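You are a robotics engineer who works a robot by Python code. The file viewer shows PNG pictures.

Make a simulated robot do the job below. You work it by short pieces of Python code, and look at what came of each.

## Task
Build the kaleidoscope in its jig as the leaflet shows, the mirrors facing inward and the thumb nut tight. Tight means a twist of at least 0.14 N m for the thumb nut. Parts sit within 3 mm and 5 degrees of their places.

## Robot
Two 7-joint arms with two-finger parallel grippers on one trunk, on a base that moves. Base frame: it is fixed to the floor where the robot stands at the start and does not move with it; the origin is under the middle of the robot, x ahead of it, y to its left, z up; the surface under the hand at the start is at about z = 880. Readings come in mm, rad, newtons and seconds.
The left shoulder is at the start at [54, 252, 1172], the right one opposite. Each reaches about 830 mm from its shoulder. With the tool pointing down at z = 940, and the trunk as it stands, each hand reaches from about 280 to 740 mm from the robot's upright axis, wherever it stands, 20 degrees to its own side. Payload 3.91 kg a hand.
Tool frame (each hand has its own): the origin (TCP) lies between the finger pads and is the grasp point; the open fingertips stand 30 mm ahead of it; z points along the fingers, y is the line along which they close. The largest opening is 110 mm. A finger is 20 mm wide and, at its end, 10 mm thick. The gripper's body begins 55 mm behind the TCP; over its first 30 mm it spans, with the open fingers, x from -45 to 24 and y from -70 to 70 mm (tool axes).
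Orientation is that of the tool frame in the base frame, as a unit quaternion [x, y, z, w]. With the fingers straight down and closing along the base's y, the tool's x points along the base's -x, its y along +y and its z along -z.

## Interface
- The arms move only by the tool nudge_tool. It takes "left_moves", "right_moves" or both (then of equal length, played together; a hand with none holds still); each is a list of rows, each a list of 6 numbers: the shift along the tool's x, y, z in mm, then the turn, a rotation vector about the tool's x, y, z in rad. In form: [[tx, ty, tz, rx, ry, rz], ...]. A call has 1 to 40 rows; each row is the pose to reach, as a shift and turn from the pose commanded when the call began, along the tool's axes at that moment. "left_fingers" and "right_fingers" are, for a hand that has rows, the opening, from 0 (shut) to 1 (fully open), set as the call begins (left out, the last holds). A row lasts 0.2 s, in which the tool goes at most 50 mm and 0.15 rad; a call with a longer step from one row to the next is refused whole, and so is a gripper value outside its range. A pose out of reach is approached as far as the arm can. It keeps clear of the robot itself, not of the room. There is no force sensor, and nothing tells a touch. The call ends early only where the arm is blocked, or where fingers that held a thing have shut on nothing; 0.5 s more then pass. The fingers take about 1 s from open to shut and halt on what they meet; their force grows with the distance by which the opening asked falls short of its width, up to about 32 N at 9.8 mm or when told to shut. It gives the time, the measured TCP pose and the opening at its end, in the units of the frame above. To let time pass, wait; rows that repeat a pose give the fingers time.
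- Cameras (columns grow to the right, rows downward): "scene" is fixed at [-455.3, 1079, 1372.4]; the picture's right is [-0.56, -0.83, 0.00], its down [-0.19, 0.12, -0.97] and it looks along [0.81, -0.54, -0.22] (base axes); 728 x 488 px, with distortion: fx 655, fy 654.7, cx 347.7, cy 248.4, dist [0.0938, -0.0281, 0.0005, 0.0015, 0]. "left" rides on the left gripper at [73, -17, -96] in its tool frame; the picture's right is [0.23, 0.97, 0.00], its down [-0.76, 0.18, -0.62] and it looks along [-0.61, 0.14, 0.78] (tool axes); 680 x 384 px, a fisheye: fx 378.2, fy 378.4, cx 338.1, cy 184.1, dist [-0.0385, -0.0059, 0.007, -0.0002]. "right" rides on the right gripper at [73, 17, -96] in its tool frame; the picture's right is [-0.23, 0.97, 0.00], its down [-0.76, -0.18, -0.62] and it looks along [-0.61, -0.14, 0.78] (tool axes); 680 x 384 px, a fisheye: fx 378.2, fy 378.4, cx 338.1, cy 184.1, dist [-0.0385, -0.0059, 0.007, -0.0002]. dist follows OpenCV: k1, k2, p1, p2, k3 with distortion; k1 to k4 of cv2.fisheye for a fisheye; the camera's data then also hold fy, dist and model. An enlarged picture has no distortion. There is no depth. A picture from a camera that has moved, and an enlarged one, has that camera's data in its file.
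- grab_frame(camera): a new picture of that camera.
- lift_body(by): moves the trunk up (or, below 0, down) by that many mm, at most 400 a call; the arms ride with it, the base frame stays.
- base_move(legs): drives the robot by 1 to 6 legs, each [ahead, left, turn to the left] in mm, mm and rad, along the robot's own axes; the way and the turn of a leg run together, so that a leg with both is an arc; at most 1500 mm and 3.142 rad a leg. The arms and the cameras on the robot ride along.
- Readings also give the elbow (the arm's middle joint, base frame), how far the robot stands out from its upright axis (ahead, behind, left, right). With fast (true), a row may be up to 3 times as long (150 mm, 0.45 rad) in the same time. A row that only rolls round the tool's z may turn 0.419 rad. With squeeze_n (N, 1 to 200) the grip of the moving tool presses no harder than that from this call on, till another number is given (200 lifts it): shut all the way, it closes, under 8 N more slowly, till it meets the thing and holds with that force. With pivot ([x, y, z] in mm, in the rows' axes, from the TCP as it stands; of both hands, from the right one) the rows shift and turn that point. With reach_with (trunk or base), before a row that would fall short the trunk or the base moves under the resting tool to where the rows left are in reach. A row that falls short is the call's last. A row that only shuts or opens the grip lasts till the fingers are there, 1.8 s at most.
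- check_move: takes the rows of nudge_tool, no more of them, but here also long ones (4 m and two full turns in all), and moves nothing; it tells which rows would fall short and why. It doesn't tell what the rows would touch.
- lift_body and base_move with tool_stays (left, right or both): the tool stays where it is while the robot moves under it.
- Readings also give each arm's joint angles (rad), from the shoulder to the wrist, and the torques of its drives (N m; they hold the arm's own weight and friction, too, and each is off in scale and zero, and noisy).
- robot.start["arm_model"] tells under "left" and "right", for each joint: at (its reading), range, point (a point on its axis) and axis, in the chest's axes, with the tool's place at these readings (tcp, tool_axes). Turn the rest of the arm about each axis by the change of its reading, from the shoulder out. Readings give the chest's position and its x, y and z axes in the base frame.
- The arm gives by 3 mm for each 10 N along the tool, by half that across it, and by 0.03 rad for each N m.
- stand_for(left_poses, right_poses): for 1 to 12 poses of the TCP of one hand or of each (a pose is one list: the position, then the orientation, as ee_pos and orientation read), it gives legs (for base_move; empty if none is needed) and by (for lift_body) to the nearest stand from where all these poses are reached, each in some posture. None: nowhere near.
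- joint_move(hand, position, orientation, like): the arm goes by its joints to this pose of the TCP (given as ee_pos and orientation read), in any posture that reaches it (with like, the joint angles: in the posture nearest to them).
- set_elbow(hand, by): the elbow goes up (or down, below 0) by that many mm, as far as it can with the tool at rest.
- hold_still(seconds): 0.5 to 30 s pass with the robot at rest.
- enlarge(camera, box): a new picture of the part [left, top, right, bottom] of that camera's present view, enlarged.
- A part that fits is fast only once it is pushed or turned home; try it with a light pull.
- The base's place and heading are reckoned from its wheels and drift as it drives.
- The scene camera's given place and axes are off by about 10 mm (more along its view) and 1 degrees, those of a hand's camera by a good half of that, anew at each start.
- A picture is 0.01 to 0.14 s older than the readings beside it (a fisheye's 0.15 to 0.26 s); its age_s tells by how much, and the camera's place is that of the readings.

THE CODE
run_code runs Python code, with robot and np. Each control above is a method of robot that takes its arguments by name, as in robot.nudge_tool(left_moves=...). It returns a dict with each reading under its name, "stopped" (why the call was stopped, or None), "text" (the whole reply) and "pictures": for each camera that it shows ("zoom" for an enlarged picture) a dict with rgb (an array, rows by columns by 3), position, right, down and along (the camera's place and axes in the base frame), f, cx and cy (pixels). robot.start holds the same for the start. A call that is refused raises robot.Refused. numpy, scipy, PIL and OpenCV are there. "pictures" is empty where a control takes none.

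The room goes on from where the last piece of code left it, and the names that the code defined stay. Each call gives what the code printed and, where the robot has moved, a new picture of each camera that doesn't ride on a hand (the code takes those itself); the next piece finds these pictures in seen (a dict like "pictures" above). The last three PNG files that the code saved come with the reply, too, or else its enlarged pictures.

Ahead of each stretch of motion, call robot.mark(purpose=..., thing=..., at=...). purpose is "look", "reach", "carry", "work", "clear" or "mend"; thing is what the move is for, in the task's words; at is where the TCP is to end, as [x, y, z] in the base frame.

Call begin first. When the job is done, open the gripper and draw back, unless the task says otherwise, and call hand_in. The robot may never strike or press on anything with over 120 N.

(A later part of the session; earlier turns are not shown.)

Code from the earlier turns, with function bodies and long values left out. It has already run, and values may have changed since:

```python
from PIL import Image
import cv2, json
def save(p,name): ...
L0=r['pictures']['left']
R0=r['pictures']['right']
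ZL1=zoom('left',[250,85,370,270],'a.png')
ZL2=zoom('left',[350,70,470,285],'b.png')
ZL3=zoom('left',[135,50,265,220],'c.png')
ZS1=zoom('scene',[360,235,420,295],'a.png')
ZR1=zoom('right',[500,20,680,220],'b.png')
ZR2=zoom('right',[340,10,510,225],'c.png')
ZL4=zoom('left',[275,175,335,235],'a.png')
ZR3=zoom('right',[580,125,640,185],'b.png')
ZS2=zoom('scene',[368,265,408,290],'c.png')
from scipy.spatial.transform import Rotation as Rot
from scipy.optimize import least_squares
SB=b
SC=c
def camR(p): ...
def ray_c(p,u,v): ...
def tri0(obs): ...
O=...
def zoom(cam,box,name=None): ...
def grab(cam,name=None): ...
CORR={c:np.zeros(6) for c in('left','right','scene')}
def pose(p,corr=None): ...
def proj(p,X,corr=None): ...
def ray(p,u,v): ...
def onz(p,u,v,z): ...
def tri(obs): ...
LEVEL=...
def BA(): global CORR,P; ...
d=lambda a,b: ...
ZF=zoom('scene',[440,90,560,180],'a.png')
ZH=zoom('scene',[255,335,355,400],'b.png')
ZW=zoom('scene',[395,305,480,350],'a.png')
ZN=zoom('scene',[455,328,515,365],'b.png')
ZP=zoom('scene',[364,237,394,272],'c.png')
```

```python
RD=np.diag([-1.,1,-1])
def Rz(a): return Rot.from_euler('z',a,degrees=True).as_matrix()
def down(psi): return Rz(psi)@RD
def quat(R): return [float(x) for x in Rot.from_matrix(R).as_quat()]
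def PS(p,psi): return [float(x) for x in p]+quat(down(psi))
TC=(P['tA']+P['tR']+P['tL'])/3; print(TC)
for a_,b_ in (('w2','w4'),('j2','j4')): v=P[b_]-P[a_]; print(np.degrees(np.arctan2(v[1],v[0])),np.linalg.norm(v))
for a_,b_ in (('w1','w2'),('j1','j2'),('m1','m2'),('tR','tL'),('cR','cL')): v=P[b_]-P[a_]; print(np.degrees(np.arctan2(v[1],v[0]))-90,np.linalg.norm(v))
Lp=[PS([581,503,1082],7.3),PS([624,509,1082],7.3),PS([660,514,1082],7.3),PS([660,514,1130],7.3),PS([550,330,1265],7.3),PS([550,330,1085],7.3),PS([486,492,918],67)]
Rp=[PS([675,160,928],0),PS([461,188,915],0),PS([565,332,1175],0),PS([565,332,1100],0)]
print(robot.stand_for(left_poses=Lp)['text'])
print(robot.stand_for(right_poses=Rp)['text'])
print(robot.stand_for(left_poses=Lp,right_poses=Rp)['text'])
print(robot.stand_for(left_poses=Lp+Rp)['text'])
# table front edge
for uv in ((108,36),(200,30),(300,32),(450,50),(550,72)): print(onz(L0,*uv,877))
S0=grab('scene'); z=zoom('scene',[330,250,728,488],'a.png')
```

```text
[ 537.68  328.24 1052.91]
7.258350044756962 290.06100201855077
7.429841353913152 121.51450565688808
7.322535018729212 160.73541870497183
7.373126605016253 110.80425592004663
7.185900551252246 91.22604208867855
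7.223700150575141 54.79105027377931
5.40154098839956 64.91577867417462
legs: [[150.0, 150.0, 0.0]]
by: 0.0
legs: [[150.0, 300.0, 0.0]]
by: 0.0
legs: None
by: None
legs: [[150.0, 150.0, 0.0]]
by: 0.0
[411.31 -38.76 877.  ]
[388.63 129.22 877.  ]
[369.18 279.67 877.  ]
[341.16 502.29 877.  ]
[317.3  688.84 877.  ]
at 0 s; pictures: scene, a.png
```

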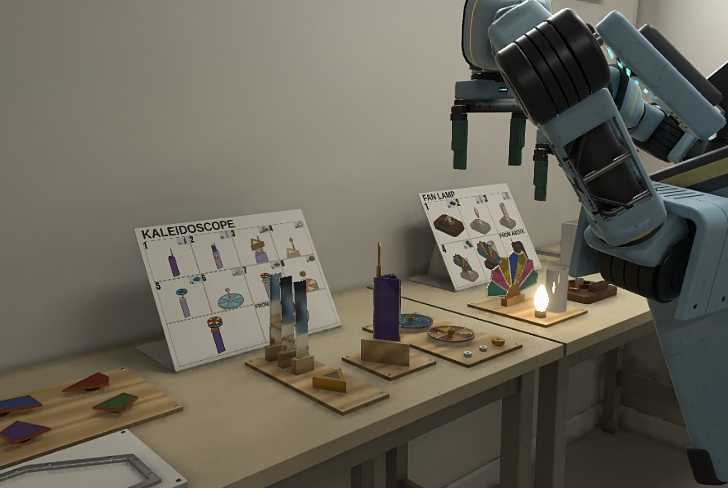

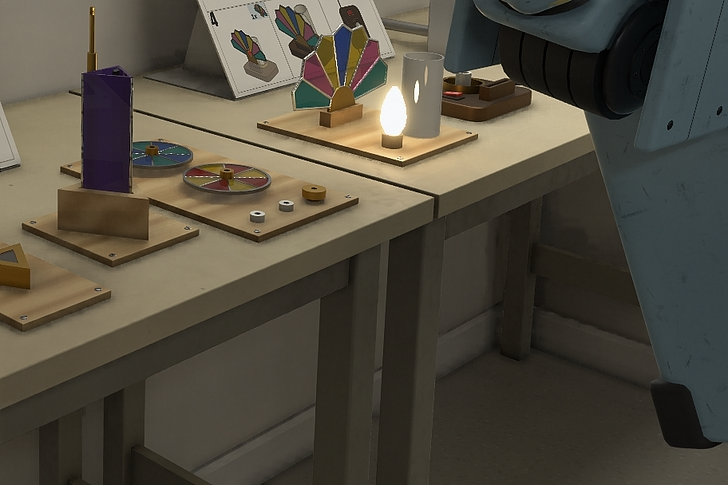

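```python
AM=robot.start['arm_model']
def fk(h,q):
    m=AM[h]; R=np.eye(3); t=np.zeros(3); pts=[]
    for i in range(7):
        p=np.array(m['point'][i]); a=np.array(m['axis'][i]); a=a/np.linalg.norm(a)
        pts.append(R@p+t)
        Ri=Rot.from_rotvec(a*(q[i]-m['at'][i])).as_matrix()
        t=t+R@(p-Ri@p); R=R@Ri
    return R@np.array(m['tcp'])+t, R@np.array(m['tool_axes']).T, np.array(pts)
CH0=(np.array(robot.start['chest position']),np.array(robot.start['chest axes']).T)
def chest_at(bx,by,th): return (np.array([bx,by,0])+Rz(th)@CH0[0],Rz(th)@CH0[1])
def ik(h,p,R,ch,q0,w=3.):
    lo,hi=np.array(AM[h]['range']).T
    def f(q):
        t,Rr,pts=fk(h,q)
        return np.r_[ch[0]+ch[1]@t-p, 300*Rot.from_matrix(ch[1]@Rr@R.T).as_rotvec(), w*(q-q0)*np.array([1,1,1,1,1,1,.1])]
    s=least_squares(f,np.clip(q0,lo+.06,hi-.06),bounds=(lo+.05,hi-.05)); pts=fk(h,s.x)[2]
    return s.x,np.linalg.norm(s.fun[:6]),ch[0]+pts@ch[1].T
def segd(a,b,c,d):
    A=a+np.linspace(0,1,200)[:,None]*(b-a);B=c+np.linspace(0,1,40)[:,None]*(d-c)
    return np.min(np.linalg.norm(A[:,None]-B[None],axis=2))
SCAM=np.array([-455.3,1079,1372.4])
for st in ((90,200,10),(90,230,8)):
    ch=chest_at(*st); print(st)
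    q=np.array(robot.start['left_joint angles'])
    for p,psi in (([450,520,1200],7),([581,503,1082],7),([550,330,1265],7),([550,330,1085],7),([624,509,1082],7),([532,338,1265],127),([532,338,1085],127),([660,514,1082],187),([660,514,1130],187),([533,317,1265],67),([533,317,1085],67),([486,492,918],67)):
        q,e,pts=ik('left',np.array(p),down(psi),ch,q); print(p,psi,q,round(e,1),pts[3].round(),round(min(segd(SCAM,TC,pts[1],pts[3]),segd(SCAM,TC,pts[3],pts[5]))))
    q=np.array(robot.start['right_joint angles'])
    for p,psi in (([362,50,1240],0),([461,188,915],20),([565,332,1165],20),([565,332,1100],20),([675,160,928],20),([565,332,1165],20)):
        q,e,pts=ik('right',np.array(p),down(psi),ch,q); print(p,psi,q,round(e,1),pts[3].round())
for y in (60,100,140):
    o,d_=ray(S0,688,455); print(o+d_*(y-o[1])/d_[1])
    o,d_=ray(S0,648,300); print(o+d_*(y-o[1])/d_[1])
```

```text
(90, 200, 10)
[450, 520, 1200] 7 [ 0.09  2.52  0.6   1.92 -0.7   1.37 -2.5 ] 0.0 [ 176.  655. 1430.] 128
[581, 503, 1082] 7 [-0.68  2.52  1.16  1.58 -1.18  1.46 -2.34] 0.2 [ 324.  673. 1294.] 71
[550, 330, 1265] 7 [-0.56  2.52  1.57  1.75 -1.03  1.63 -2.  ] 107.4 [ 303.  667. 1335.] 88
[550, 330, 1085] 7 [-0.92  2.52  1.57  1.92 -1.35  1.49 -1.89] 79.4 [ 344.  675. 1240.] 49
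[624, 509, 1082] 7 [-0.98  2.52  1.57  1.43 -1.44  1.68 -2.38] 14.5 [ 348.  675. 1226.] 42
[532, 338, 1265] 127 [-0.54  2.52  1.57  1.77 -1.01  1.65  0.11] 93.7 [ 300.  667. 1339.] 90
[532, 338, 1085] 127 [-0.91  2.52  1.57  1.95 -1.34  1.51  0.23] 66.0 [ 344.  674. 1243.] 50
[660, 514, 1082] 187 [-0.99  2.52  1.57  1.37 -1.46  1.63  0.7 ] 38.8 [ 348.  675. 1223.] 41
[660, 514, 1130] 187 [-0.9   2.52  1.57  1.35 -1.4   1.69  0.69] 46.0 [ 343.  674. 1246.] 51
[533, 317, 1265] 67 [-0.54  2.52  1.57  1.8  -1.    1.61 -0.91] 108.1 [ 299.  667. 1340.] 90
[533, 317, 1085] 67 [-0.91  2.52  1.57  1.97 -1.34  1.48 -0.79] 81.9 [ 344.  674. 1243.] 50
[486, 492, 918] 67 [-1.1   2.3   1.29  2.01 -1.63  1.34 -0.98] 0.0 [ 298.  726. 1179.] 12
[362, 50, 1240] 0 [ 2.41  0.79 -1.    2.27 -0.7   1.96 -1.2 ] 0.0 [ 443. -215. 1294.]
[461, 188, 915] 20 [ 1.82  0.5  -1.63  2.14 -1.76  1.53 -1.67] 0.1 [ 508. -117. 1122.]
[565, 332, 1165] 20 [ 2.23  0.   -1.34  1.21 -1.41  1.87 -2.05] 0.1 [ 498.   46. 1261.]
[565, 332, 1100] 20 [ 2.12  0.04 -1.4   1.32 -1.47  1.77 -2.01] 0.0 [ 508.   36. 1225.]
[675, 160, 928] 20 [ 1.86  0.46 -1.55  1.39 -1.67  1.52 -2.38] 0.0 [ 513. -102. 1136.]
[565, 332, 1165] 20 [ 2.23  0.   -1.35  1.21 -1.4   1.86 -2.05] 0.0 [ 497.   45. 1263.]
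(90, 230, 8)
[450, 520, 1200] 7 [ 0.1   2.52  0.64  1.96 -0.7   1.36 -2.4 ] 0.0 [ 190.  681. 1431.] 104
[581, 503, 1082] 7 [-0.68  2.52  1.17  1.63 -1.18  1.46 -2.26] 0.2 [ 340.  694. 1296.] 59
[550, 330, 1265] 7 [-0.56  2.52  1.57  1.78 -1.02  1.6  -1.94] 114.8 [ 318.  689. 1336.] 73
[550, 330, 1085] 7 [-0.92  2.52  1.57  1.95 -1.35  1.47 -1.83] 88.0 [ 361.  695. 1241.] 40
[624, 509, 1082] 7 [-0.97  2.52  1.57  1.48 -1.43  1.68 -2.3 ] 12.5 [ 364.  696. 1227.] 35
[532, 338, 1265] 127 [-0.54  2.52  1.57  1.8  -1.    1.62  0.17] 101.6 [ 315.  689. 1341.] 74
[532, 338, 1085] 127 [-0.91  2.52  1.57  1.98 -1.33  1.49  0.29] 75.2 [ 360.  695. 1244.] 41
[660, 514, 1082] 187 [-0.98  2.52  1.57  1.41 -1.45  1.64  0.77] 35.3 [ 364.  696. 1224.] 34
[660, 514, 1130] 187 [-0.9   2.52  1.57  1.39 -1.39  1.69  0.76] 42.4 [ 359.  695. 1248.] 43
[533, 317, 1265] 67 [-0.53  2.52  1.57  1.82 -0.99  1.58 -0.85] 116.6 [ 314.  689. 1341.] 74
[533, 317, 1085] 67 [-0.91  2.52  1.57  2.   -1.34  1.46 -0.74] 91.6 [ 360.  695. 1244.] 41
[486, 492, 918] 67 [-1.1   2.32  1.29  2.05 -1.64  1.34 -0.88] 0.0 [ 322.  744. 1179.] 11
[362, 50, 1240] 0 [ 2.46  0.88 -1.06  2.28 -0.69  1.96 -1.34] 0.0 [ 407. -223. 1293.]
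[461, 188, 915] 20 [ 1.84  0.55 -1.65  2.17 -1.75  1.51 -1.72] 0.1 [ 492. -118. 1129.]
[565, 332, 1165] 20 [ 2.24  0.05 -1.36  1.28 -1.37  1.85 -2.06] 0.1 [ 494.   45. 1264.]
[565, 332, 1100] 20 [ 2.13  0.08 -1.42  1.39 -1.44  1.76 -2.02] 0.0 [ 504.   36. 1229.]
[675, 160, 928] 20 [ 1.87  0.48 -1.58  1.4  -1.65  1.51 -2.42] 0.0 [ 501.  -94. 1140.]
[565, 332, 1165] 20 [ 2.25  0.05 -1.37  1.28 -1.36  1.84 -2.06] 0.0 [ 494.   45. 1266.]
[ 84.3   60.   809.32]
[ 171.99   60.   1050.74]
[ 63.25 100.   831.19]
[ 147.5   100.   1063.16]
[ 42.2  140.   853.07]
[ 123.02  140.   1075.58]
at 0 s; pictures: none, as the robot has not moved
```

```python
for st in ((90,200,10),(100,210,8)):
    ch=chest_at(*st); print(st)
    q=np.array([2.3,0.7,-1.2,1.9,-1.1,1.8,-2.])
    for p,psi in (([581,503,1180],7),([581,503,1082],7),([550,330,1265],7),([550,330,1085],7),([624,509,1082],7),([532,338,1265],127),([532,338,1085],127),([660,514,1082],187),([660,514,1130],187),([533,317,1265],67),([533,317,1085],67),([486,492,918],67)):
        q,e,pts=ik('left',np.array(p),down(psi),ch,q); print(p,psi,q,round(e,1),pts[3].round(),round(min(segd(SCAM,TC,pts[1],pts[3]),segd(SCAM,TC,pts[3],pts[5]))))
print(robot.check_move(left_moves=[[-200,0,100,0,0,0]])['text'])
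print(ZL2['f'])
for uv in ((10,510),(504,539)): print('leaflet foot',onz(ZL2,*uv,880))
print(onz(S0,176,371,877),onz(S0,341,326,877),onz(S0,136,346,877))
o,d_=ray(S0,134,228); 
for x in (740,760,780,800): print(o+d_*(x-o[0])/d_[0])
```

```text
(90, 200, 10)
[581, 503, 1180] 7 [ 2.28  0.6  -1.43  1.43 -1.36  1.91 -2.31] 0.0 [ 343.  668. 1262.] 59
[581, 503, 1082] 7 [ 2.12  0.67 -1.49  1.58 -1.45  1.75 -2.27] 0.0 [ 339.  686. 1215.] 36
[550, 330, 1265] 7 [ 2.45  0.23 -1.39  1.29 -1.17  1.96 -2.  ] 0.0 [ 379.  553. 1329.] 106
[550, 330, 1085] 7 [ 2.17  0.34 -1.52  1.65 -1.38  1.68 -1.88] 0.0 [ 397.  595. 1237.] 61
[624, 509, 1082] 7 [ 2.16  0.57 -1.57  1.35 -1.44  1.7  -2.4 ] 0.0 [ 359.  661. 1227.] 46
[532, 338, 1265] 127 [ 2.46  0.28 -1.38  1.39 -1.14  1.95  0.14] 0.0 [ 372.  570. 1330.] 103
[532, 338, 1085] 127 [ 2.18  0.39 -1.52  1.73 -1.36  1.67  0.26] 0.0 [ 390.  609. 1238.] 60
[660, 514, 1082] 187 [ 2.17  0.47 -1.6   1.13 -1.44  1.7   0.62] 0.0 [ 378.  633. 1230.] 51
[660, 514, 1130] 187 [ 2.24  0.44 -1.58  1.06 -1.41  1.78  0.59] 0.0 [ 379.  622. 1253.] 63
[533, 317, 1265] 67 [ 2.46  0.22 -1.37  1.35 -1.15  1.95 -0.89] 0.0 [ 377.  553. 1331.] 107
[533, 317, 1085] 67 [ 2.18  0.33 -1.51  1.7  -1.36  1.67 -0.76] 0.0 [ 398.  592. 1239.] 63
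[486, 492, 918] 67 [ 1.93  0.86 -1.72  2.01 -1.68  1.42 -0.98] 0.0 [ 294.  729. 1157.] 2
(100, 210, 8)
[581, 503, 1180] 7 [ 2.27  0.66 -1.41  1.52 -1.34  1.92 -2.24] 0.0 [ 357.  684. 1259.] 53
[581, 503, 1082] 7 [ 2.12  0.73 -1.47  1.67 -1.44  1.75 -2.2 ] 0.0 [ 353.  702. 1213.] 33
[550, 330, 1265] 7 [ 2.45  0.27 -1.37  1.37 -1.15  1.96 -1.93] 0.0 [ 397.  566. 1328.] 96
[550, 330, 1085] 7 [ 2.17  0.38 -1.51  1.71 -1.37  1.68 -1.81] 0.0 [ 416.  605. 1236.] 57
[624, 509, 1082] 7 [ 2.16  0.64 -1.56  1.46 -1.43  1.71 -2.33] 0.0 [ 371.  680. 1226.] 41
[532, 338, 1265] 127 [ 2.46  0.32 -1.37  1.46 -1.12  1.95  0.21] 0.0 [ 390.  582. 1330.] 94
[532, 338, 1085] 127 [ 2.18  0.42 -1.51  1.8  -1.35  1.67  0.33] 0.0 [ 409.  619. 1238.] 56
[660, 514, 1082] 187 [ 2.17  0.55 -1.59  1.26 -1.44  1.7   0.7 ] 0.0 [ 389.  655. 1229.] 46
[660, 514, 1130] 187 [ 2.24  0.52 -1.57  1.19 -1.4   1.78  0.67] 0.0 [ 389.  646. 1252.] 56
[533, 317, 1265] 67 [ 2.46  0.26 -1.37  1.42 -1.12  1.94 -0.81] 0.0 [ 395.  564. 1332.] 97
[533, 317, 1085] 67 [ 2.18  0.36 -1.51  1.77 -1.35  1.66 -0.69] 0.0 [ 417.  601. 1240.] 59
[486, 492, 918] 67 [ 1.93  0.91 -1.72  2.09 -1.69  1.42 -0.92] 0.0 [ 310.  741. 1157.] 5
every row is in reach
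1104.5
leaflet foot [768.94 354.71 880.  ]
leaflet foot [722.   699.62 880.  ]
[734.55 694.62 877.  ] [779.62 284.44 877.  ] [919.69 717.17 877.  ]
[ 740.    753.62 1163.19]
[ 760.    748.13 1159.76]
[ 780.    742.63 1156.33]
[ 800.    737.14 1152.9 ]
at 0 s; pictures: scene
```

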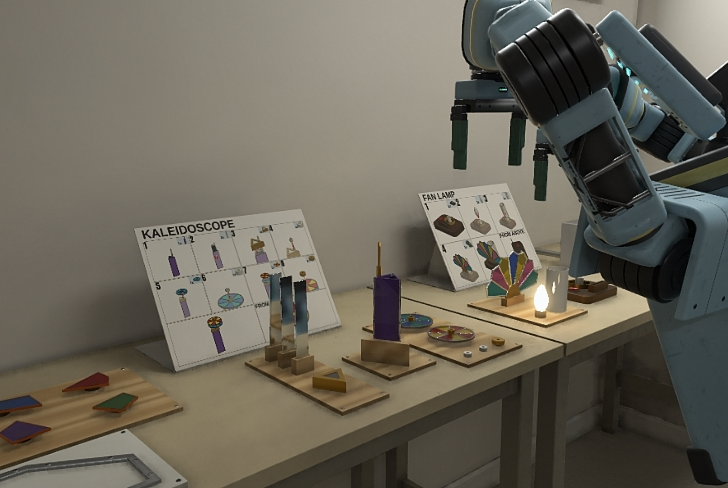

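```python
print(proj(R0,np.array([[545,329,z] for z in (1060,1100,1150,1200,1240)])))
for n in O:
    for p,u,v in O[n]: p['stand']=0
L0['stand']=0;R0['stand']=0
def show(r):
    global LAST
    LAST=r
    for k in ('stopped','time','left_ee_pos','left_orientation','left_finger_gap','left_joint angles','left_joint torques','left_elbow','right_ee_pos','right_orientation','right_finger_gap','right_joint angles','right_joint torques','right_elbow','robot x, y, heading','chest position'):
        if k in r: print(k,r[k])
robot.mark(purpose='reach',thing='mirrors',at=[313,568,1316])
r=robot.base_move(legs=[[97,198,0.175]],tool_stays='right'); print(r['text']); LAST=r
L1=grab('left','a.png'); R1=grab('right','b.png')
```

```text
[[615.92 160.14]
 [633.67 182.53]
 [657.06 214.66]
 [681.16 251.63]
 [700.32 284.67]]
time: 1.4
left_ee_pos: [298.3, 353.6, 1317.0]
left_orientation: [-0.013, 1.0, 0.0, 0.0]
left_finger_gap: 109.9
left_joint angles: [0.546, 2.344, 0.532, 1.925, -0.585, 1.784, -2.505]
left_joint torques: [4.6, 8.17, 4.6, -4.96, -0.07, 0.02, 0.05]
left_elbow: [45.2, 508.6, 1417.9]
right_ee_pos: [360.5, 46.5, 1239.2]
right_orientation: [-0.003, 1.0, 0.002, 0.003]
right_finger_gap: 109.9
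right_joint angles: [2.405, 0.166, -1.234, 1.693, -1.079, 1.887, -1.44]
right_joint torques: [15.4, 0.24, 7.32, -2.57, -0.14, -0.05, 0.0]
right_elbow: [374.4, -241.7, 1319.2]
trunk travel left (down, up): [-432.0, 82.0]
robot x, y, heading: [13.9, 32.1, 0.028]
stands out: [428.0, 280.0, 560.0, 342.0]
chest position: [50.1, 29.2, 1179.7]
chest axes: [[0.9191, 0.0246, -0.3932], [-0.0265, 0.9996, 0.0007], [0.393, 0.0098, 0.9195]]
cut short: leg 1
at 1 s; pictures: scene, a.png, b.png
```

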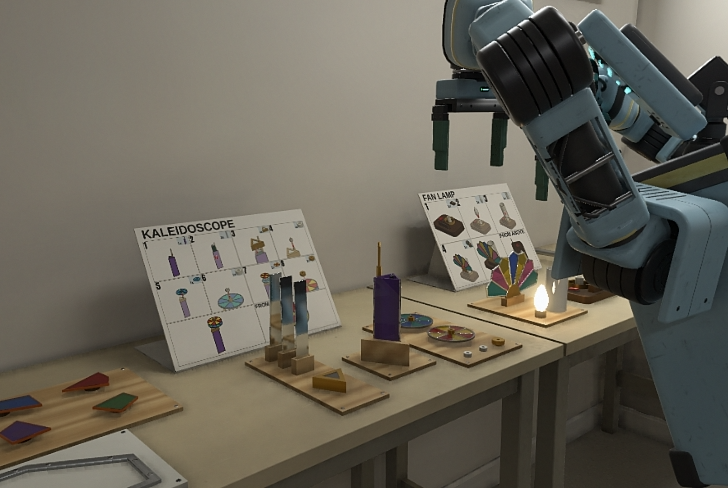

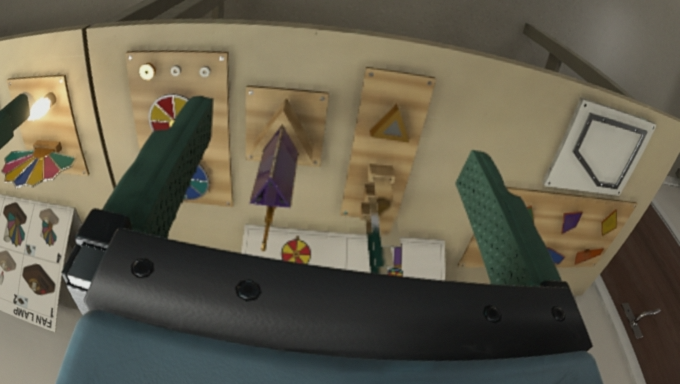

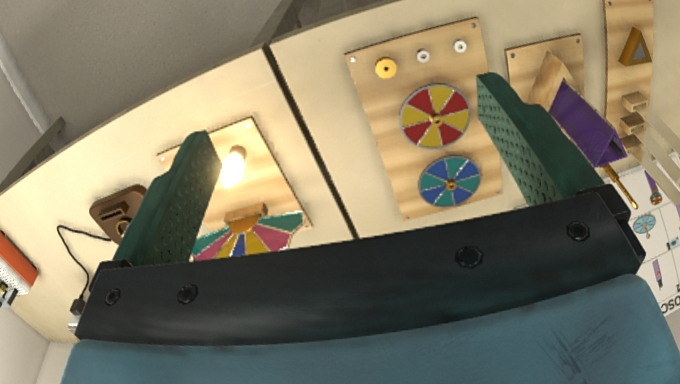

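```python
print(R1['position'],R1['along'],L1['position'])
robot.mark(purpose='reach',thing='mirrors',at=[313,568,1316])
r=robot.base_move(legs=[[86,170,0.147]]); print(r['text']); LAST=r
L1=grab('left','a.png'); R1=grab('right','b.png')
print(R1['position'],R1['along'],L1['position'])
```

```text
[ 288.3   62.4 1334. ] [ 0.61 -0.13 -0.78] [ 224.4  332.3 1411. ]
time: 3.7
left_ee_pos: [314.8, 569.1, 1315.7]
left_orientation: [-0.088, 0.996, -0.001, 0.0]
left_finger_gap: 109.9
left_joint angles: [0.546, 2.344, 0.532, 1.925, -0.585, 1.784, -2.505]
left_joint torques: [4.82, 8.25, 4.67, -4.95, -0.06, 0.03, 0.05]
left_elbow: [42.8, 684.7, 1416.3]
right_ee_pos: [423.0, 276.6, 1239.3]
right_orientation: [-0.077, 0.997, 0.001, 0.002]
right_finger_gap: 109.9
right_joint angles: [2.405, 0.164, -1.234, 1.691, -1.079, 1.887, -1.44]
right_joint torques: [14.86, 1.22, 7.43, -2.16, -0.17, -0.1, 0.03]
right_elbow: [478.7, -5.3, 1320.2]
trunk travel left (down, up): [-432.0, 82.0]
robot x, y, heading: [78.4, 206.0, 0.178]
stands out: [428.0, 280.0, 560.0, 342.0]
chest position: [117.1, 211.8, 1179.8]
chest axes: [[0.9052, 0.1612, -0.3932], [-0.175, 0.9846, 0.0008], [0.3873, 0.0681, 0.9195]]
[ 346.9  280.9 1334.1] [ 0.62 -0.04 -0.78] [ 245.2  540.2 1412.8]
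at 4 s; pictures: scene, a.png, b.png
```

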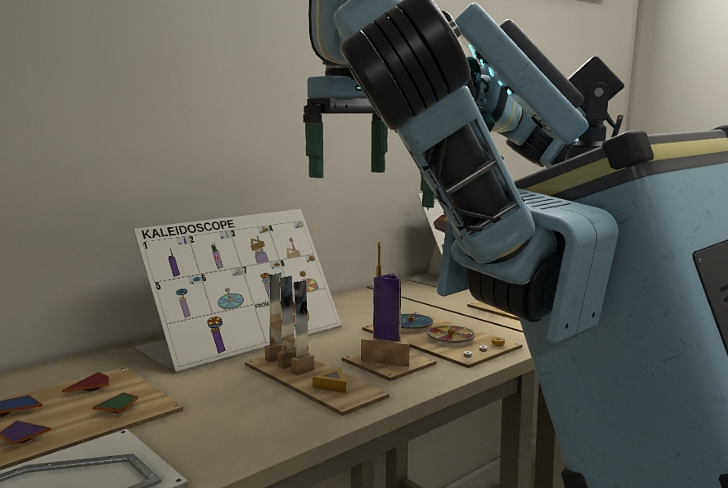

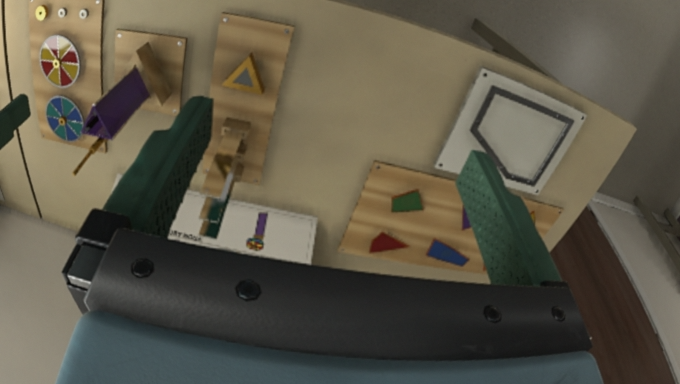

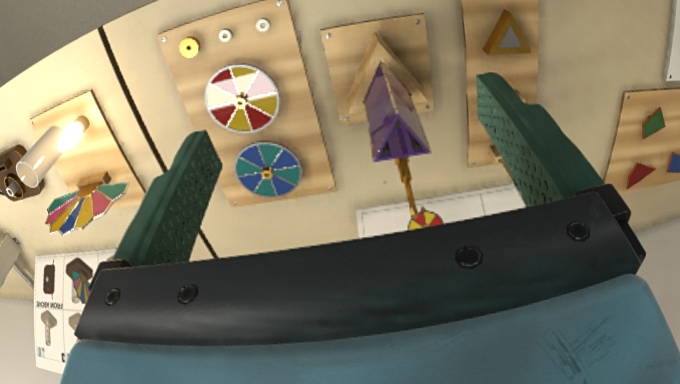

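```python
VID=[0]
def tag(p):
    p['stand']=1
    if p['cam']!='scene':
        h=p['cam']; p['tcp']=(np.array(LAST[h+'_ee_pos']),Rot.from_quat(LAST[h+'_orientation']).as_matrix()); p['q']=np.array(LAST[h+'_joint angles'])
    return p
def zat(cam,X,half,name=None,full=None):
    full=full or grab(cam); u,v=proj(full,np.array(X,float)); H,W=full['rgb'].shape[:2]
    hx=half*(1.5 if cam=='scene' else 1)
    u=np.clip(u,hx,W-hx); v=np.clip(v,half,H-half)
    return tag(zoom(cam,[u-hx,v-half,u+hx,v+half],name))
RT=zat('right',TC+[-4,0,0],38,'a.png')
RJ=tag(zoom('right',[310,5,450,215],'b.png'))
LM=tag(zoom('left',[170,5,310,250],'c.png'))
print(RT['f'],RT['position'],RJ['position'])
```

```text
2536.7 [ 346.9  280.9 1334.1] [ 346.9  280.9 1334.1]
at 4 s; pictures: a.png, b.png, c.png
```

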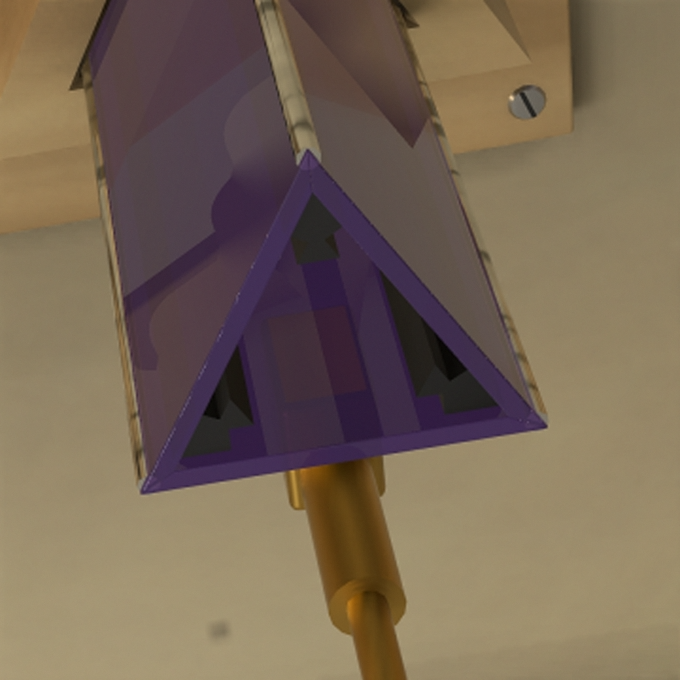

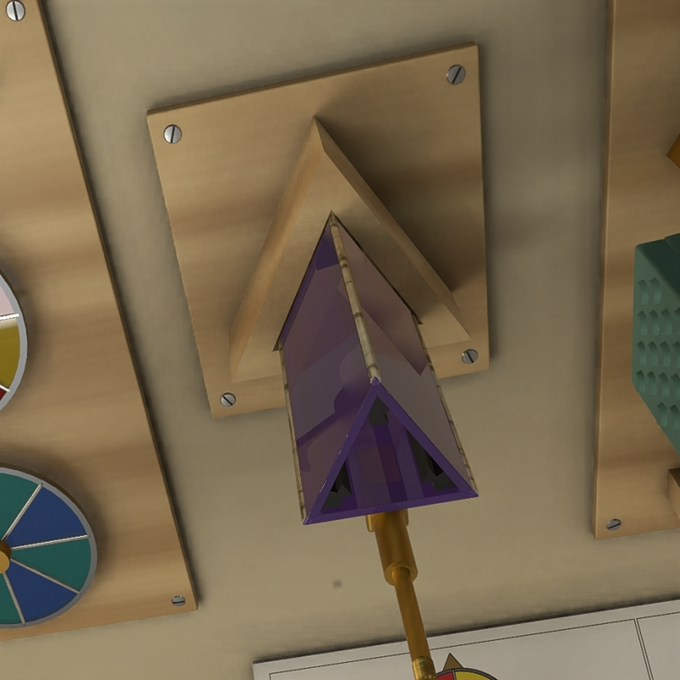

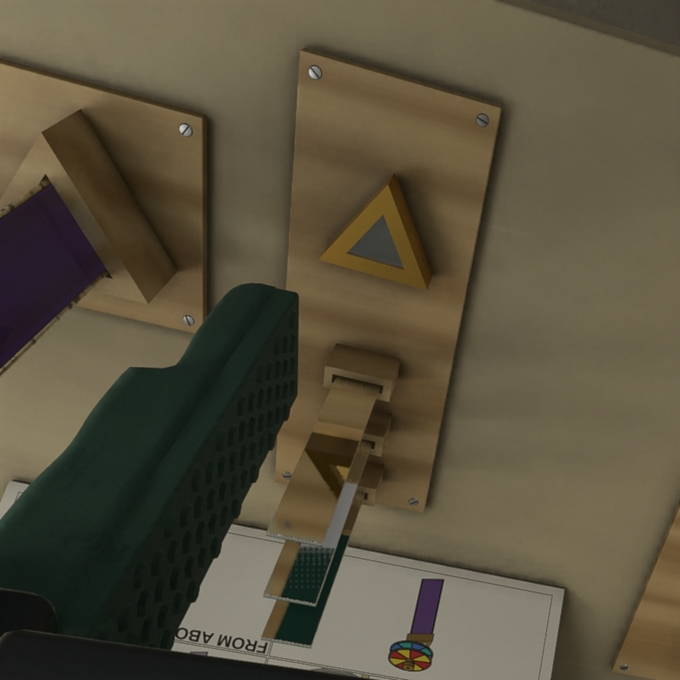

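```python
RW=tag(zoom('right',[150,0,340,210],'a.png'))
LW=tag(zoom('left',[25,0,190,180],'b.png'))
LM2=tag(zoom('left',[180,182,244,246],'c.png'))
```

```text
at 4 s; pictures: a.png, b.png, c.png
```

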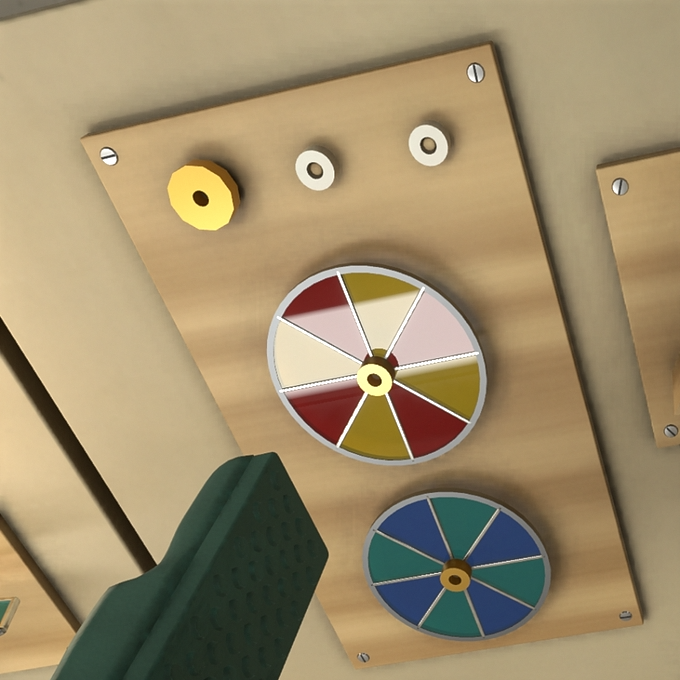

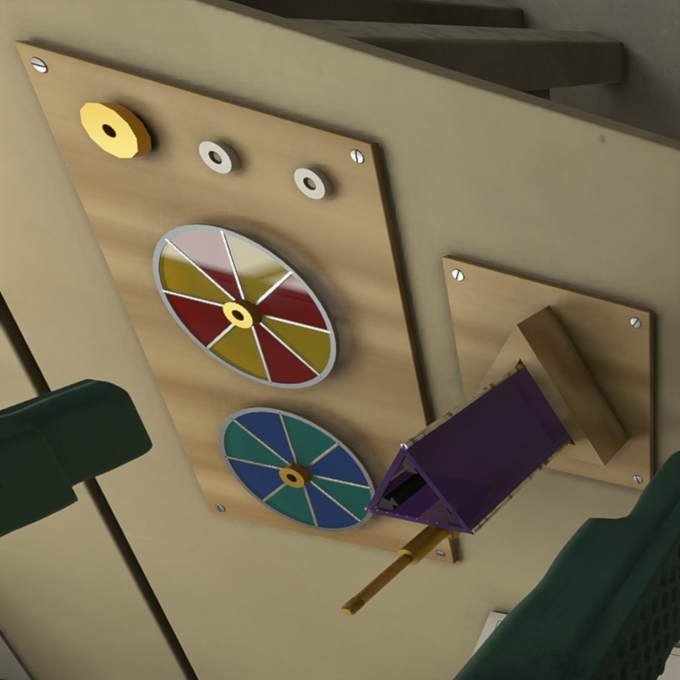

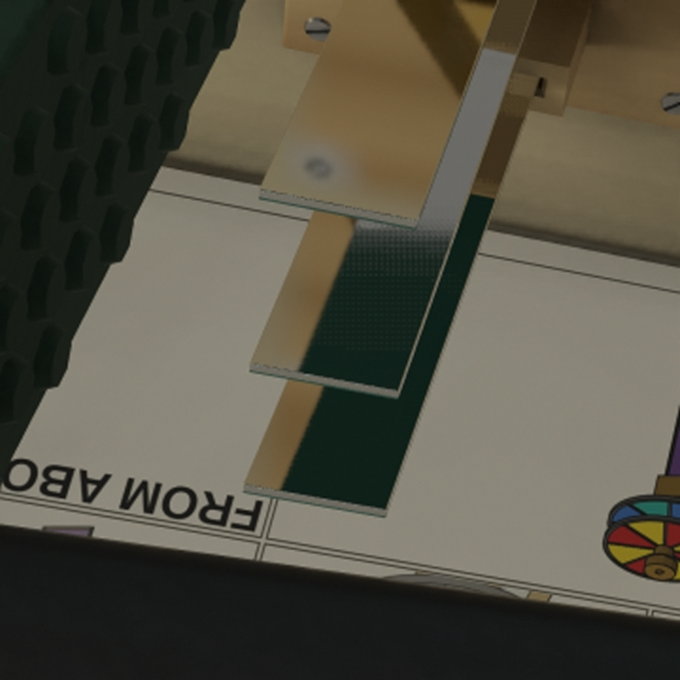

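```python
RC=tag(zoom('right',[470,0,550,70],'a.png'))
SM=tag(zoom('scene',[265,266,313,298],'b.png'))
def crop(p,box,k,g=1.0,name=None):
    im=p['rgb'][box[1]:box[3],box[0]:box[2]].astype(float)/255
    im=np.clip(im/np.percentile(im,99.5),0,1)**g
    im=cv2.resize((im*255).astype(np.uint8),None,fx=k,fy=k,interpolation=cv2.INTER_CUBIC)
    if name: Image.fromarray(im).save(name)
    return im
_=crop(RT,(120,130,570,510),2,0.6,'c.png')
```

```text
at 4 s; pictures: a.png, b.png, c.png
```

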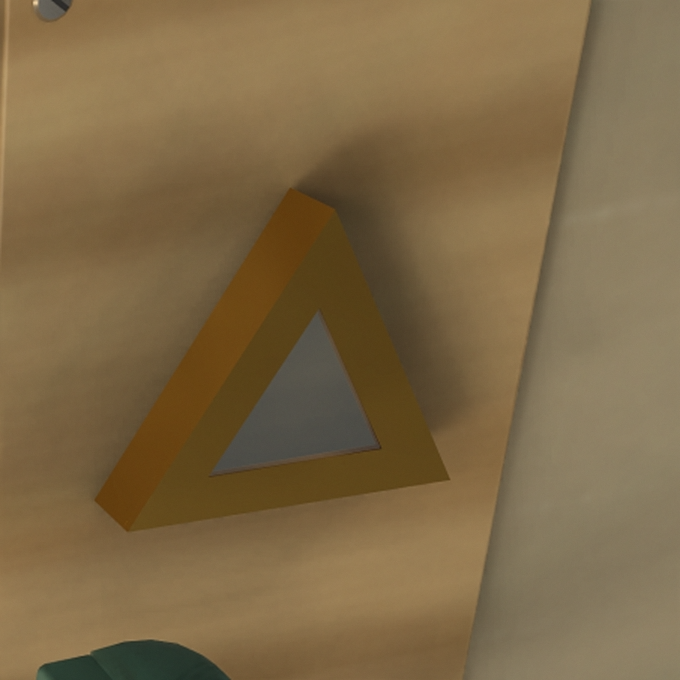

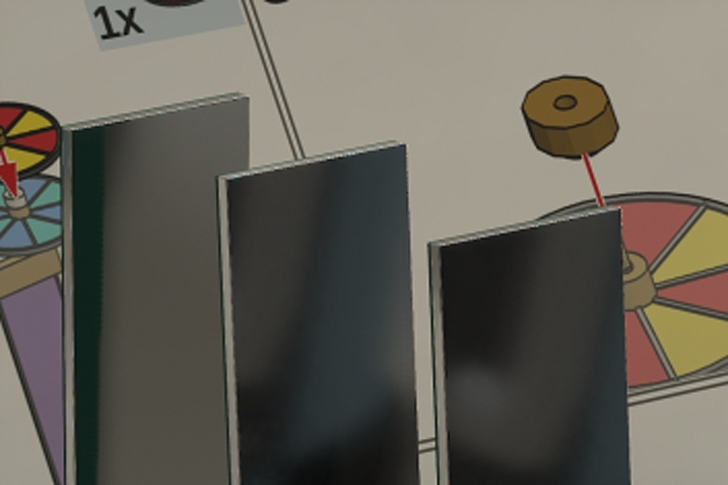

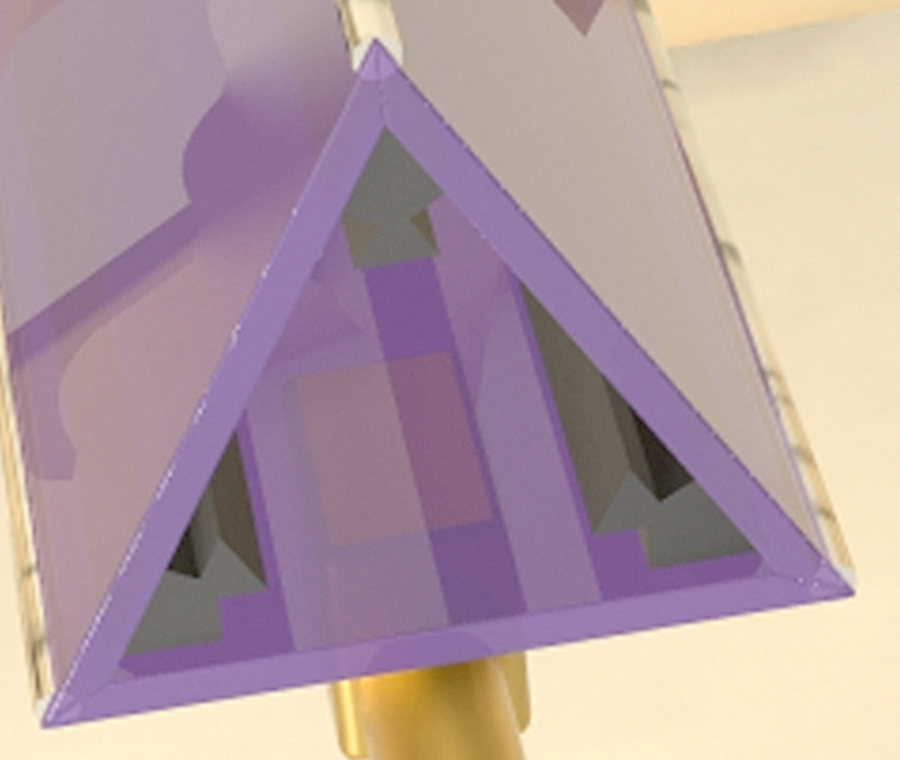

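```python
for k in ('M1R','M1L','M2R','M2L','M3R','M3L'): O[k]=[]
def add(p,**kw):
    for k,(u,v) in kw.items(): O.setdefault(k,[]).append((p,u,v))
add(RT,tA=(308,148.5),tR=(141,493.5),tL=(547.5,426.5),j4=(527,102))
add(RJ,j1=(172,133.5),j2=(456,74),j3=(227.5,399.5),m3=(614,524),w4=(178,600.5),w2=(15,10))
add(LM,m1=(315,72),m2=(482,120),j2=(185.5,129.5),j4=(188,320),m4=(413,501),cA=(390,182),cR=(320,260),cL=(427,290))
add(RW,w1=(109,156),w2=(476,72.5),w3=(363,657.5),w4=(625,615),nut=(200.5,198.5),s2=(314,170.5),s1=(428,145),red=(374,379.5),blue=(455,579.5),j1=(620,186.5))
add(LW,w1=(39,65),w2=(357,156.5),w3=(220.5,508),w4=(440.5,553),nut=(109,130.5),s2=(215,157),s1=(309.5,183.5),red=(238,315),blue=(291,477),j1=(458,275),j2=(636,322),j4=(638,479),tA=(403,445),tR=(368,513),tL=(472,533),tip=(346,612))
add(LM2,m3=(317,27),M1R=(260,194),M1L=(416,224),M2R=(250.5,367),M2L=(398.5,393),M3R=(244.5,489),M3L=(386,512.5))
add(SM,M1R=(616,207.5),M1L=(434,243.5),M2R=(401,142.5),M2L=(222,177.5),M3R=(244,95),M3L=(67,128))
add(RC,cA=(335,210),cR=(128.5,531),cL=(450,479))
add(ZH,cA=(663,347),cR=(624,246.5),cL=(416,310),j2=(-1,-1)); O['j2'].pop()
add(ZH,j4=(674,166))
add(ZW,red=(481,257),blue=(137.5,150),w3=(177,118))
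add(ZN,s1=(154.5,315.5),s2=(343,246.5),nut=(524,152.5),w2=(153,432))
add(ZL2,m3=(205,460),M1R=(331,563),M1L=(388,566),M2R=(311,621),M2L=(366,624))
add(ZL1,j3=(225,296),m3=(556,484),w4=(136,462))
add(ZP,tip=(365,68))
O['tip']=[o for o in O['tip'] if o[0] is not ZS1]
for n in('cA','cR','cL'): O[n]=[o for o in O[n] if o[0] is not SB]
for n in('red','blue','s1','s2','nut','w2'): O[n]=[o for o in O[n] if o[0] is not SC]
LEVEL[0]+=['j3','m3','m4','w3']
def vkey(p): return (p['cam'],)+tuple(np.round(p['position'],1))
VC={}; ST0=np.zeros(3)
def pose(p,corr=None,vc=None,st=None):
    c=(corr or CORR)[p['cam']]
    if 'R0' not in p: p['R0']=camR(p)
    R=p['R0']; o=np.array(p['position'],float)
    if p['cam']!='scene':
        e=(VC if vc is None else vc).get(vkey(p))
        if e is not None: o=o+e[:3]; R=Rot.from_rotvec(e[3:]).as_matrix()@R
        if p.get('stand')==0:
            s=ST0 if st is None else st; Z=Rz(s[2]); o=Z@o+[s[0],s[1],0]; R=Z@R
    return o+R@c[:3], R@Rot.from_rotvec(c[3:]).as_matrix()
MNT={'left':np.array([73,-17,-96.]),'right':np.array([73,17,-96.])}
def BA(verbose=True):
    global CORR,P,VC,ST0
    names=[n for n in O if len(O[n])>1]; cams=['left','right','scene']
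    views={}
    for n in names:
        for p,u,v in O[n]:
            e=views.setdefault(vkey(p),dict(p=p,i=[],d=[],w=[])); e['i'].append(names.index(n)); e['d'].append(ray_c(p,u,v)); e['w'].append(1/(0.6/min(p['f'],5000)+0.00012))
    hv=[k for k in views if k[0]!='scene']; nv=len(hv)
    x0=np.concatenate([CORR[c] for c in cams]+[ST0]+[VC.get(k,np.zeros(6)) for k in hv]+[tri(O[n])[0] for n in names])
    def un(x): return {c:x[6*i:6*i+6] for i,c in enumerate(cams)},x[18:21],dict(zip(hv,x[21:21+6*nv].reshape(-1,6))),x[21+6*nv:].reshape(-1,3)
    def f(x):
        corr,st,vc,pts=un(x); r=[]
        for k,e in views.items():
            o,R=pose(e['p'],corr,vc,st); Y=(pts[e['i']]-o)@R; Y/=np.linalg.norm(Y,axis=1)[:,None]
            r.append((np.cross(e['d'],Y)*np.array(e['w'])[:,None]).ravel())
            if k in vc:
                r.append(vc[k][:3]/0.7); r.append(vc[k][3:]/0.002)
                p=e['p']
                if 'tcp' in p: r.append((p['position']+vc[k][:3]-p['tcp'][0]-p['tcp'][1]@MNT[k[0]])/0.7)
        for c in cams:
            s=1 if c=='scene' else .55
            r.append(corr[c][:3]/(7*s)); r.append(corr[c][3:]/(0.0125*s))
        r.append(st/[4,4,.4])
        for g in LEVEL:
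            zz=np.array([pts[names.index(n)][2] for n in g if n in names]); r.append((zz-zz.mean())/0.15)
        return np.concatenate(r)
    s=least_squares(f,x0,x_scale='jac',loss='soft_l1',f_scale=2)
    CORR,ST0,vc,pts=un(s.x); VC.update(vc); P=dict(zip(names,pts))
    print('cost',s.cost,len(s.fun),'stand',ST0)
    for c in cams: print(c,CORR[c][:3],np.degrees(CORR[c][3:]))
    if verbose:
        for k in hv: print(k[0],np.array(k[1:]),VC[k][:3],np.degrees(VC[k][3:]))
        for n in names: print(n,P[n],tri(O[n])[1])
BA()
print(d('tA','tR'),d('tA','tL'),d('tL','tR'),d('cA','cR'),d('cA','cL'),d('cL','cR'),d('M1R','M1L'),d('M2R','M2L'),d('M3R','M3L'))
TC=(P['tA']+P['tR']+P['tL'])/3; v=P['tL']-P['tR']; KA=np.degrees(np.arctan2(v[1],v[0]))-90; print(TC,KA)
kit=lambda X: Rz(-KA)@(X-TC)
for nm,uv in dict(inA=(386,127),inR=(115,681),inL=(768,570)).items(): print(nm,kit(onz(RT,120+uv[0]/2-.25,130+uv[1]/2-.25,TC[2])))
for nm,uv in dict(a=(222,638),b=(219,598),c=(267,590),d=(650,567),e=(638,530),f=(591,536),g=(356,268),h=(439,255),i=(371,222),j=(410,216)).items(): print(nm,kit(onz(RT,120+uv[0]/2-.25,130+uv[1]/2-.25,TC[2]-3)))
```

```text
cost 48.21918165393845 459 stand [-1.89 -0.48  0.1 ]
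left [-2.03 -2.88 -4.3 ] [0.15 0.21 0.48]
right [2.56 2.6  1.18] [-0.16  0.29 -0.04]
scene [-3.95  7.14  0.58] [ 1.34 -0.25  0.2 ]
left [ 220.1  300.6 1410.7] [0.07 0.19 0.77] [0.03 0.02 0.02]
right [ 289.9   65.6 1333.5] [-0.13 -0.2   0.61] [ 0.05 -0.06  0.  ]
right [ 346.9  280.9 1334.1] [0.61 0.72 0.15] [-0.05  0.03  0.01]
left [ 245.2  540.2 1412.8] [ 0.27 -0.39 -0.92] [ 0.   -0.   -0.04]
tA [ 502.75  325.36 1054.34] [0.01, 0.08, 0.41, 0.14, 0.4]
tR [ 553.49  304.41 1054.18] [0.22, 0.29, 0.53, 0.25, 0.91]
tL [ 546.41  358.63 1054.31] [0.28, 0.16, 0.61, 0.13, 0.94]
tip [ 562.37  333.14 1119.08] [0.32, 0.57, 0.73, 0.3]
j1 [480.96 266.76 886.57] [0.13, 0.15, 0.08, 0.27, 0.02, 0.1]
j2 [466.71 376.8  886.57] [0.08, 0.38, 0.35, 0.18, 0.09, 0.27]
j4 [586.74 392.38 886.57] [0.14, 0.28, 0.1, 0.27, 0.25, 0.29]
m1 [409.18 437.46 886.56] [0.31, 0.33, 0.13, 0.13]
m2 [397.69 527.96 886.57] [0.12, 0.12, 0.21, 0.18]
w1 [453.51  53.51 886.59] [0.11, 0.15, 0.37, 0.13, 0.09]
w2 [432.99 212.58 886.56] [0.25, 0.21, 0.07, 0.28, 0.15, 0.04]
w4 [719.37 249.47 886.57] [0.31, 0.15, 0.3, 0.12, 0.31, 0.35, 0.04]
nut [469.66  91.31 898.92] [0.01, 0.24, 0.13, 0.15, 0.21]
s1 [456.96 189.64 893.88] [0.1, 0.14, 0.07, 0.01, 0.03]
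s2 [463.24 140.32 893.86] [0.13, 0.13, 0.24, 0.05, 0.06]
blue [670.06 162.14 907.86] [0.21, 0.09, 0.33, 0.33, 0.15]
red [552.15 147.13 907.87] [0.18, 0.19, 0.07, 0.03]
cA [444.65 490.53 906.87] [0.49, 0.62, 1.37, 0.41, 0.19]
cR [503.23 463.52 906.84] [0.27, 1.09, 0.89, 0.69, 0.8]
cL [497.25 527.71 906.88] [0.45, 0.37, 0.3, 0.1, 0.25]
M1R [ 579.19  491.08 1062.23] [0.14, 0.27, 0.38]
M1L [ 575.58  518.42 1062.25] [0.17, 0.04, 0.2]
M2R [ 623.28  496.72 1062.2 ] [0.1, 0.06, 0.15]
M2L [ 619.43  524.13 1062.24] [0.12, 0.11, 0.1]
M3R [ 657.49  501.21 1062.23] [0.19, 0.19]
M3L [ 653.65  528.44 1062.25] [0.03, 0.03]
j3 [600.66 282.18 886.57] [0.06, 0.06]
m3 [685.76 472.82 886.61] [0.05, 0.05, 0.16, 0.24]
w3 [740.05  90.67 886.55] [0.15, 0.26, 0.14]
54.88839255870562 54.890062868265154 54.68265155016215 64.50391809076208 64.41141933957995 64.46742079807196 27.577049827246928 27.672106487273393 27.501894557831932
[ 534.21  329.47 1054.28] 7.4401091102212575
inA [-25.44   0.01   0.  ]
inR [ 12.99 -22.05   0.  ]
inL [12.82 21.67  0.  ]
a [ 13.07 -14.48  -3.  ]
b [  9.78 -14.29  -3.  ]
c [  9.78 -11.05  -3.  ]
d [13.13 14.37 -3.  ]
e [ 9.98 13.78 -3.  ]
f [ 9.83 10.67 -3.  ]
g [-13.89  -2.65  -3.  ]
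h [-13.78   2.67  -3.  ]
i [-17.07  -1.37  -3.  ]
j [-17.     1.12  -3.  ]
at 4 s; pictures: none, as the robot has not moved
```

```python
from scipy.spatial.transform import Slerp
def rd(h,r=None):
    r=r or LAST; return np.array(r[h+'_ee_pos']),Rot.from_quat(r[h+'_orientation']).as_matrix()
CMD={h:rd(h) for h in('left','right')}
def rel(h,poses):
    p0,R0_=CMD[h]
    return [[float(x) for x in np.r_[R0_.T@(p-p0),Rot.from_matrix(R0_.T@R).as_rotvec()]] for p,R in poses]
def path(h,wps,v=40.,w=0.13,n=None,blend=25.,wz=None):
    # wps: list of (pos,R); corners rounded; eased in and out
    pts=[CMD[h]]+[(np.array(p,float),R) for p,R in wps]
    cost=[0]
    for (a,A),(b,B) in zip(pts,pts[1:]):
        cost.append(cost[-1]+max(np.linalg.norm(b-a)/v,Rot.from_matrix(A.T@B).magnitude()/w,1e-4))
    cost=np.array(cost); sl=Slerp(cost,Rot.from_matrix([R for _,R in pts])); Q=np.array([p for p,_ in pts])
    def at(s):
        p=np.array([np.interp(s,cost,Q[:,i]) for i in range(3)])
        for k in range(1,len(pts)-1):
            bb=min(blend/v,(cost[k]-cost[k-1])*.45,(cost[k+1]-cost[k])*.45)
            if abs(s-cost[k])<bb:
                a=np.array([np.interp(cost[k]-bb,cost,Q[:,i]) for i in range(3)]); c=np.array([np.interp(cost[k]+bb,cost,Q[:,i]) for i in range(3)])
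                t=(s-cost[k]+bb)/(2*bb); p=(1-t)**2*a+2*t*(1-t)*Q[k]+t*t*c
        return p,sl(min(s,cost[-1])).as_matrix()
    T=cost[-1]
    N=n or (int(np.ceil(T+1.6)) if T>1 else (2 if T>.5 else 1))
    wt=np.ones(N)
    if N>=5: wt[[0,-1]]=.4; wt[[1,-2]]=.8
    elif N>=3: wt[[0,-1]]=.55
    s=np.cumsum(wt)/wt.sum()*T
    return [at(x) for x in s]
def brief(r,hs=('left','right')):
    global LAST
    LAST=r
    print('t',r['time'],'stopped',r['stopped'],'chest',r['chest position'], '|'.join(l for l in r['text'].split('\n')[18:]))
    for h in hs:
        p,R=rd(h); print(h,p,'err',p-CMD[h][0],np.degrees(Rot.from_matrix(R@CMD[h][1].T).as_rotvec()),'gap',r[h+'_finger_gap'],'\n  q',r[h+'_joint angles'],'tau',r[h+'_joint torques'],'elbow',r[h+'_elbow'])
LOG=[]
def play(left=None,right=None,lf=None,rf=None,quiet=False,**kw):
    global LAST
    a=dict(kw)
    if left: a['left_moves']=rel('left',left)
    if right: a['right_moves']=rel('right',right)
    if lf is not None: a['left_fingers']=lf/110
    if rf is not None: a['right_fingers']=rf/110
    r=robot.nudge_tool(**a)
    if left: CMD['left']=left[-1]
    if right: CMD['right']=right[-1]
    LAST=r; LOG.append((dict(CMD),{k:v for k,v in r.items() if k!='pictures'}))
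    if not quiet or r['stopped']: brief(r,[h for h,x in(('left',left),('right',right)) if x])
    return r
def chk(h,poses): print(robot.check_move(**{h+'_moves':rel(h,poses)})['text'])
def tilt(psi,al): return Rz(psi)@Rot.from_euler('y',-al,degrees=True).as_matrix()@RD
CAMAX={h:rd(h)[1].T@camR(p) for h,p in(('left',L1),('right',R1))}
def fake(h,p,R):
    q=dict(L1 if h=='left' else R1); q['position']=p+R@MNT[h]; q['R0']=R@CAMAX[h]; q['stand']=1; return q
CH=(np.array(LAST['chest position']),np.array(LAST['chest axes']).T)
for p,psi,al in (([455,110,1190],70,38),([470,110,1170],75,40),([450,110,1170],55,38)):
    R=tilt(psi,al); p=np.array(p,float)
    q,e,pts=ik('right',p,R,CH,np.array(LAST['right_joint angles'])); f_=fake('right',p,R)
    print(q,e,pts[3],pts[5],f_['position'],proj(f_,np.array([TC,TC+[0,0,180]])).ravel())
    chk('right',path('right',[(p,R)]))
# mirror lean
for nm,uv in (('M1L',(302,181)),('M2L',(201,135)),('M3L',(109,91))):
    o,d_=ray(ZH,*uv); t=P[nm]; ky=Rz(KA)[:,1]; X=o+d_*((t-o)@ky)/(d_@ky); print(nm,kit(t),kit(X))
# fingers at start in scene
for uv,yy in (((186,426),55),((410,404),-55),((463,407),-55)):
    o,d_=ray(ZF,*uv); c=Rz(ST0[2])@np.array([293,317.4,1315.9])+[ST0[0],ST0[1],0]; X=o+d_*(c[1]+yy-o[1])/d_[1]; print(X-c)
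```

```text
[ 2.11  1.08 -1.03  2.39 -1.26  1.33 -2.77] 0.0760131908059565 [ 401.06 -279.99 1210.9 ] [ 415.1     0.12 1339.78] [ 399.14    6.22 1220.71] [356.02 100.78 385.76 280.96]
right hand would fall short: row 2, 3, 4, 5, 6, 7, 8, 9, 10, 11, 12 (row 2: the arm would meet the robot's body; short by 12.0 mm and 0.087 rad; another posture of the arm reaches the last pose; with reach_with the robot looks for a place from which the rows are in reach)
[ 2.07  1.13 -1.1   2.37 -1.26  1.23 -2.95] 0.07976177804162578 [ 390.97 -290.13 1199.98] [ 438.51   -7.92 1315.61] [ 423.13    0.78 1196.62] [350.99 108.94 381.16 294.89]
right hand would fall short: row 2, 3, 4, 5, 6, 7, 8, 9, 10, 11, 12 (row 2: the arm would meet the robot's body; short by 11.0 mm and 0.07 rad; another posture of the arm reaches the last pose; with reach_with the robot looks for a place from which the rows are in reach)
[ 2.09  1.03 -1.02  2.46 -1.43  1.42 -2.42] 12.205741562378162 [ 414.18 -267.66 1210.24] [ 394.58   17.06 1327.78] [ 369.18   24.21 1200.71] [414.46 106.19 450.07 291.92]
right hand would fall short: row 2, 3, 4, 5, 6, 7, 8, 9, 10 (row 2: the arm would meet the robot's body; short by 16.0 mm and 0.087 rad; another posture of the arm reaches the last pose; with reach_with the robot looks for a place from which the rows are in reach)
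M1L [ 65.48 182.     7.98] [  61.35  182.   -139.87]
M2L [109.7  181.98   7.96] [ 105.96  181.98 -139.88]
M3L [144.19 181.83   7.97] [ 148.88  181.83 -139.36]
[ -3.76  55.   -35.37]
[ 14.16 -55.   -35.35]
[ -6.94 -55.   -34.95]
at 4 s; pictures: scene
```

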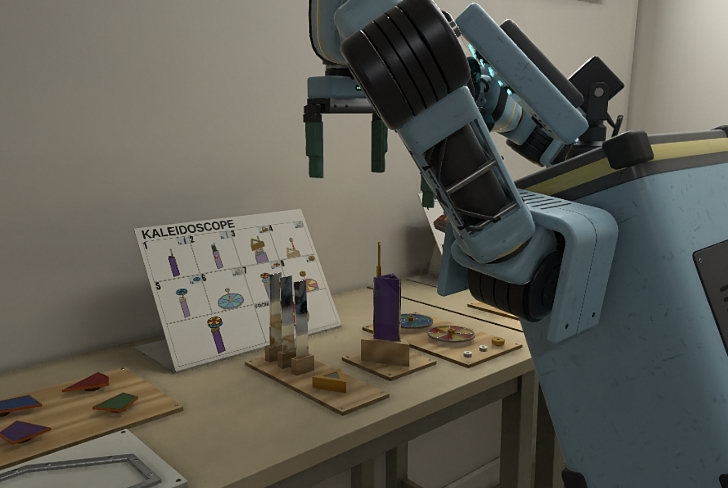

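```python
FL1=tag(zoom('left',[170,85,234,149])); FL2=tag(zoom('left',[445,138,509,202]))
FR1=tag(zoom('right',[172,118,236,182])); FR2=tag(zoom('right',[460,62,524,126]))
Image.fromarray(np.hstack([FL1['rgb'],FL2['rgb']])).save('a.png')
Image.fromarray(np.hstack([FR1['rgb'],FR2['rgb']])).save('b.png')
SF=tag(zoom('scene',[295,125,395,190],'c.png'))
for h,ps in(('left',(FL1,FL2)),('right',(FR1,FR2))):
    p,R=rd(h)
    for z,s in zip(ps,(-1,1)): print(h,s,proj(z,np.array([p+R@[x,s*55,30] for x in(10,-10)])).ravel())
p,R=rd('left'); print(proj(SF,np.array([p+R@[x,s*55,30] for s in(-1,1) for x in(10,-10)])))
```

```text
left -1 [385.59 209.32 386.24 522.58]
left 1 [292.4  196.54 153.84 451.59]
right -1 [269.64 238.75 421.15 511.55]
right 1 [133.38 250.65 131.46 587.65]
[[627.39 329.61]
 [555.48 323.97]
 [215.91 367.13]
 [144.54 360.43]]
at 4 s; pictures: a.png, b.png, c.png
```

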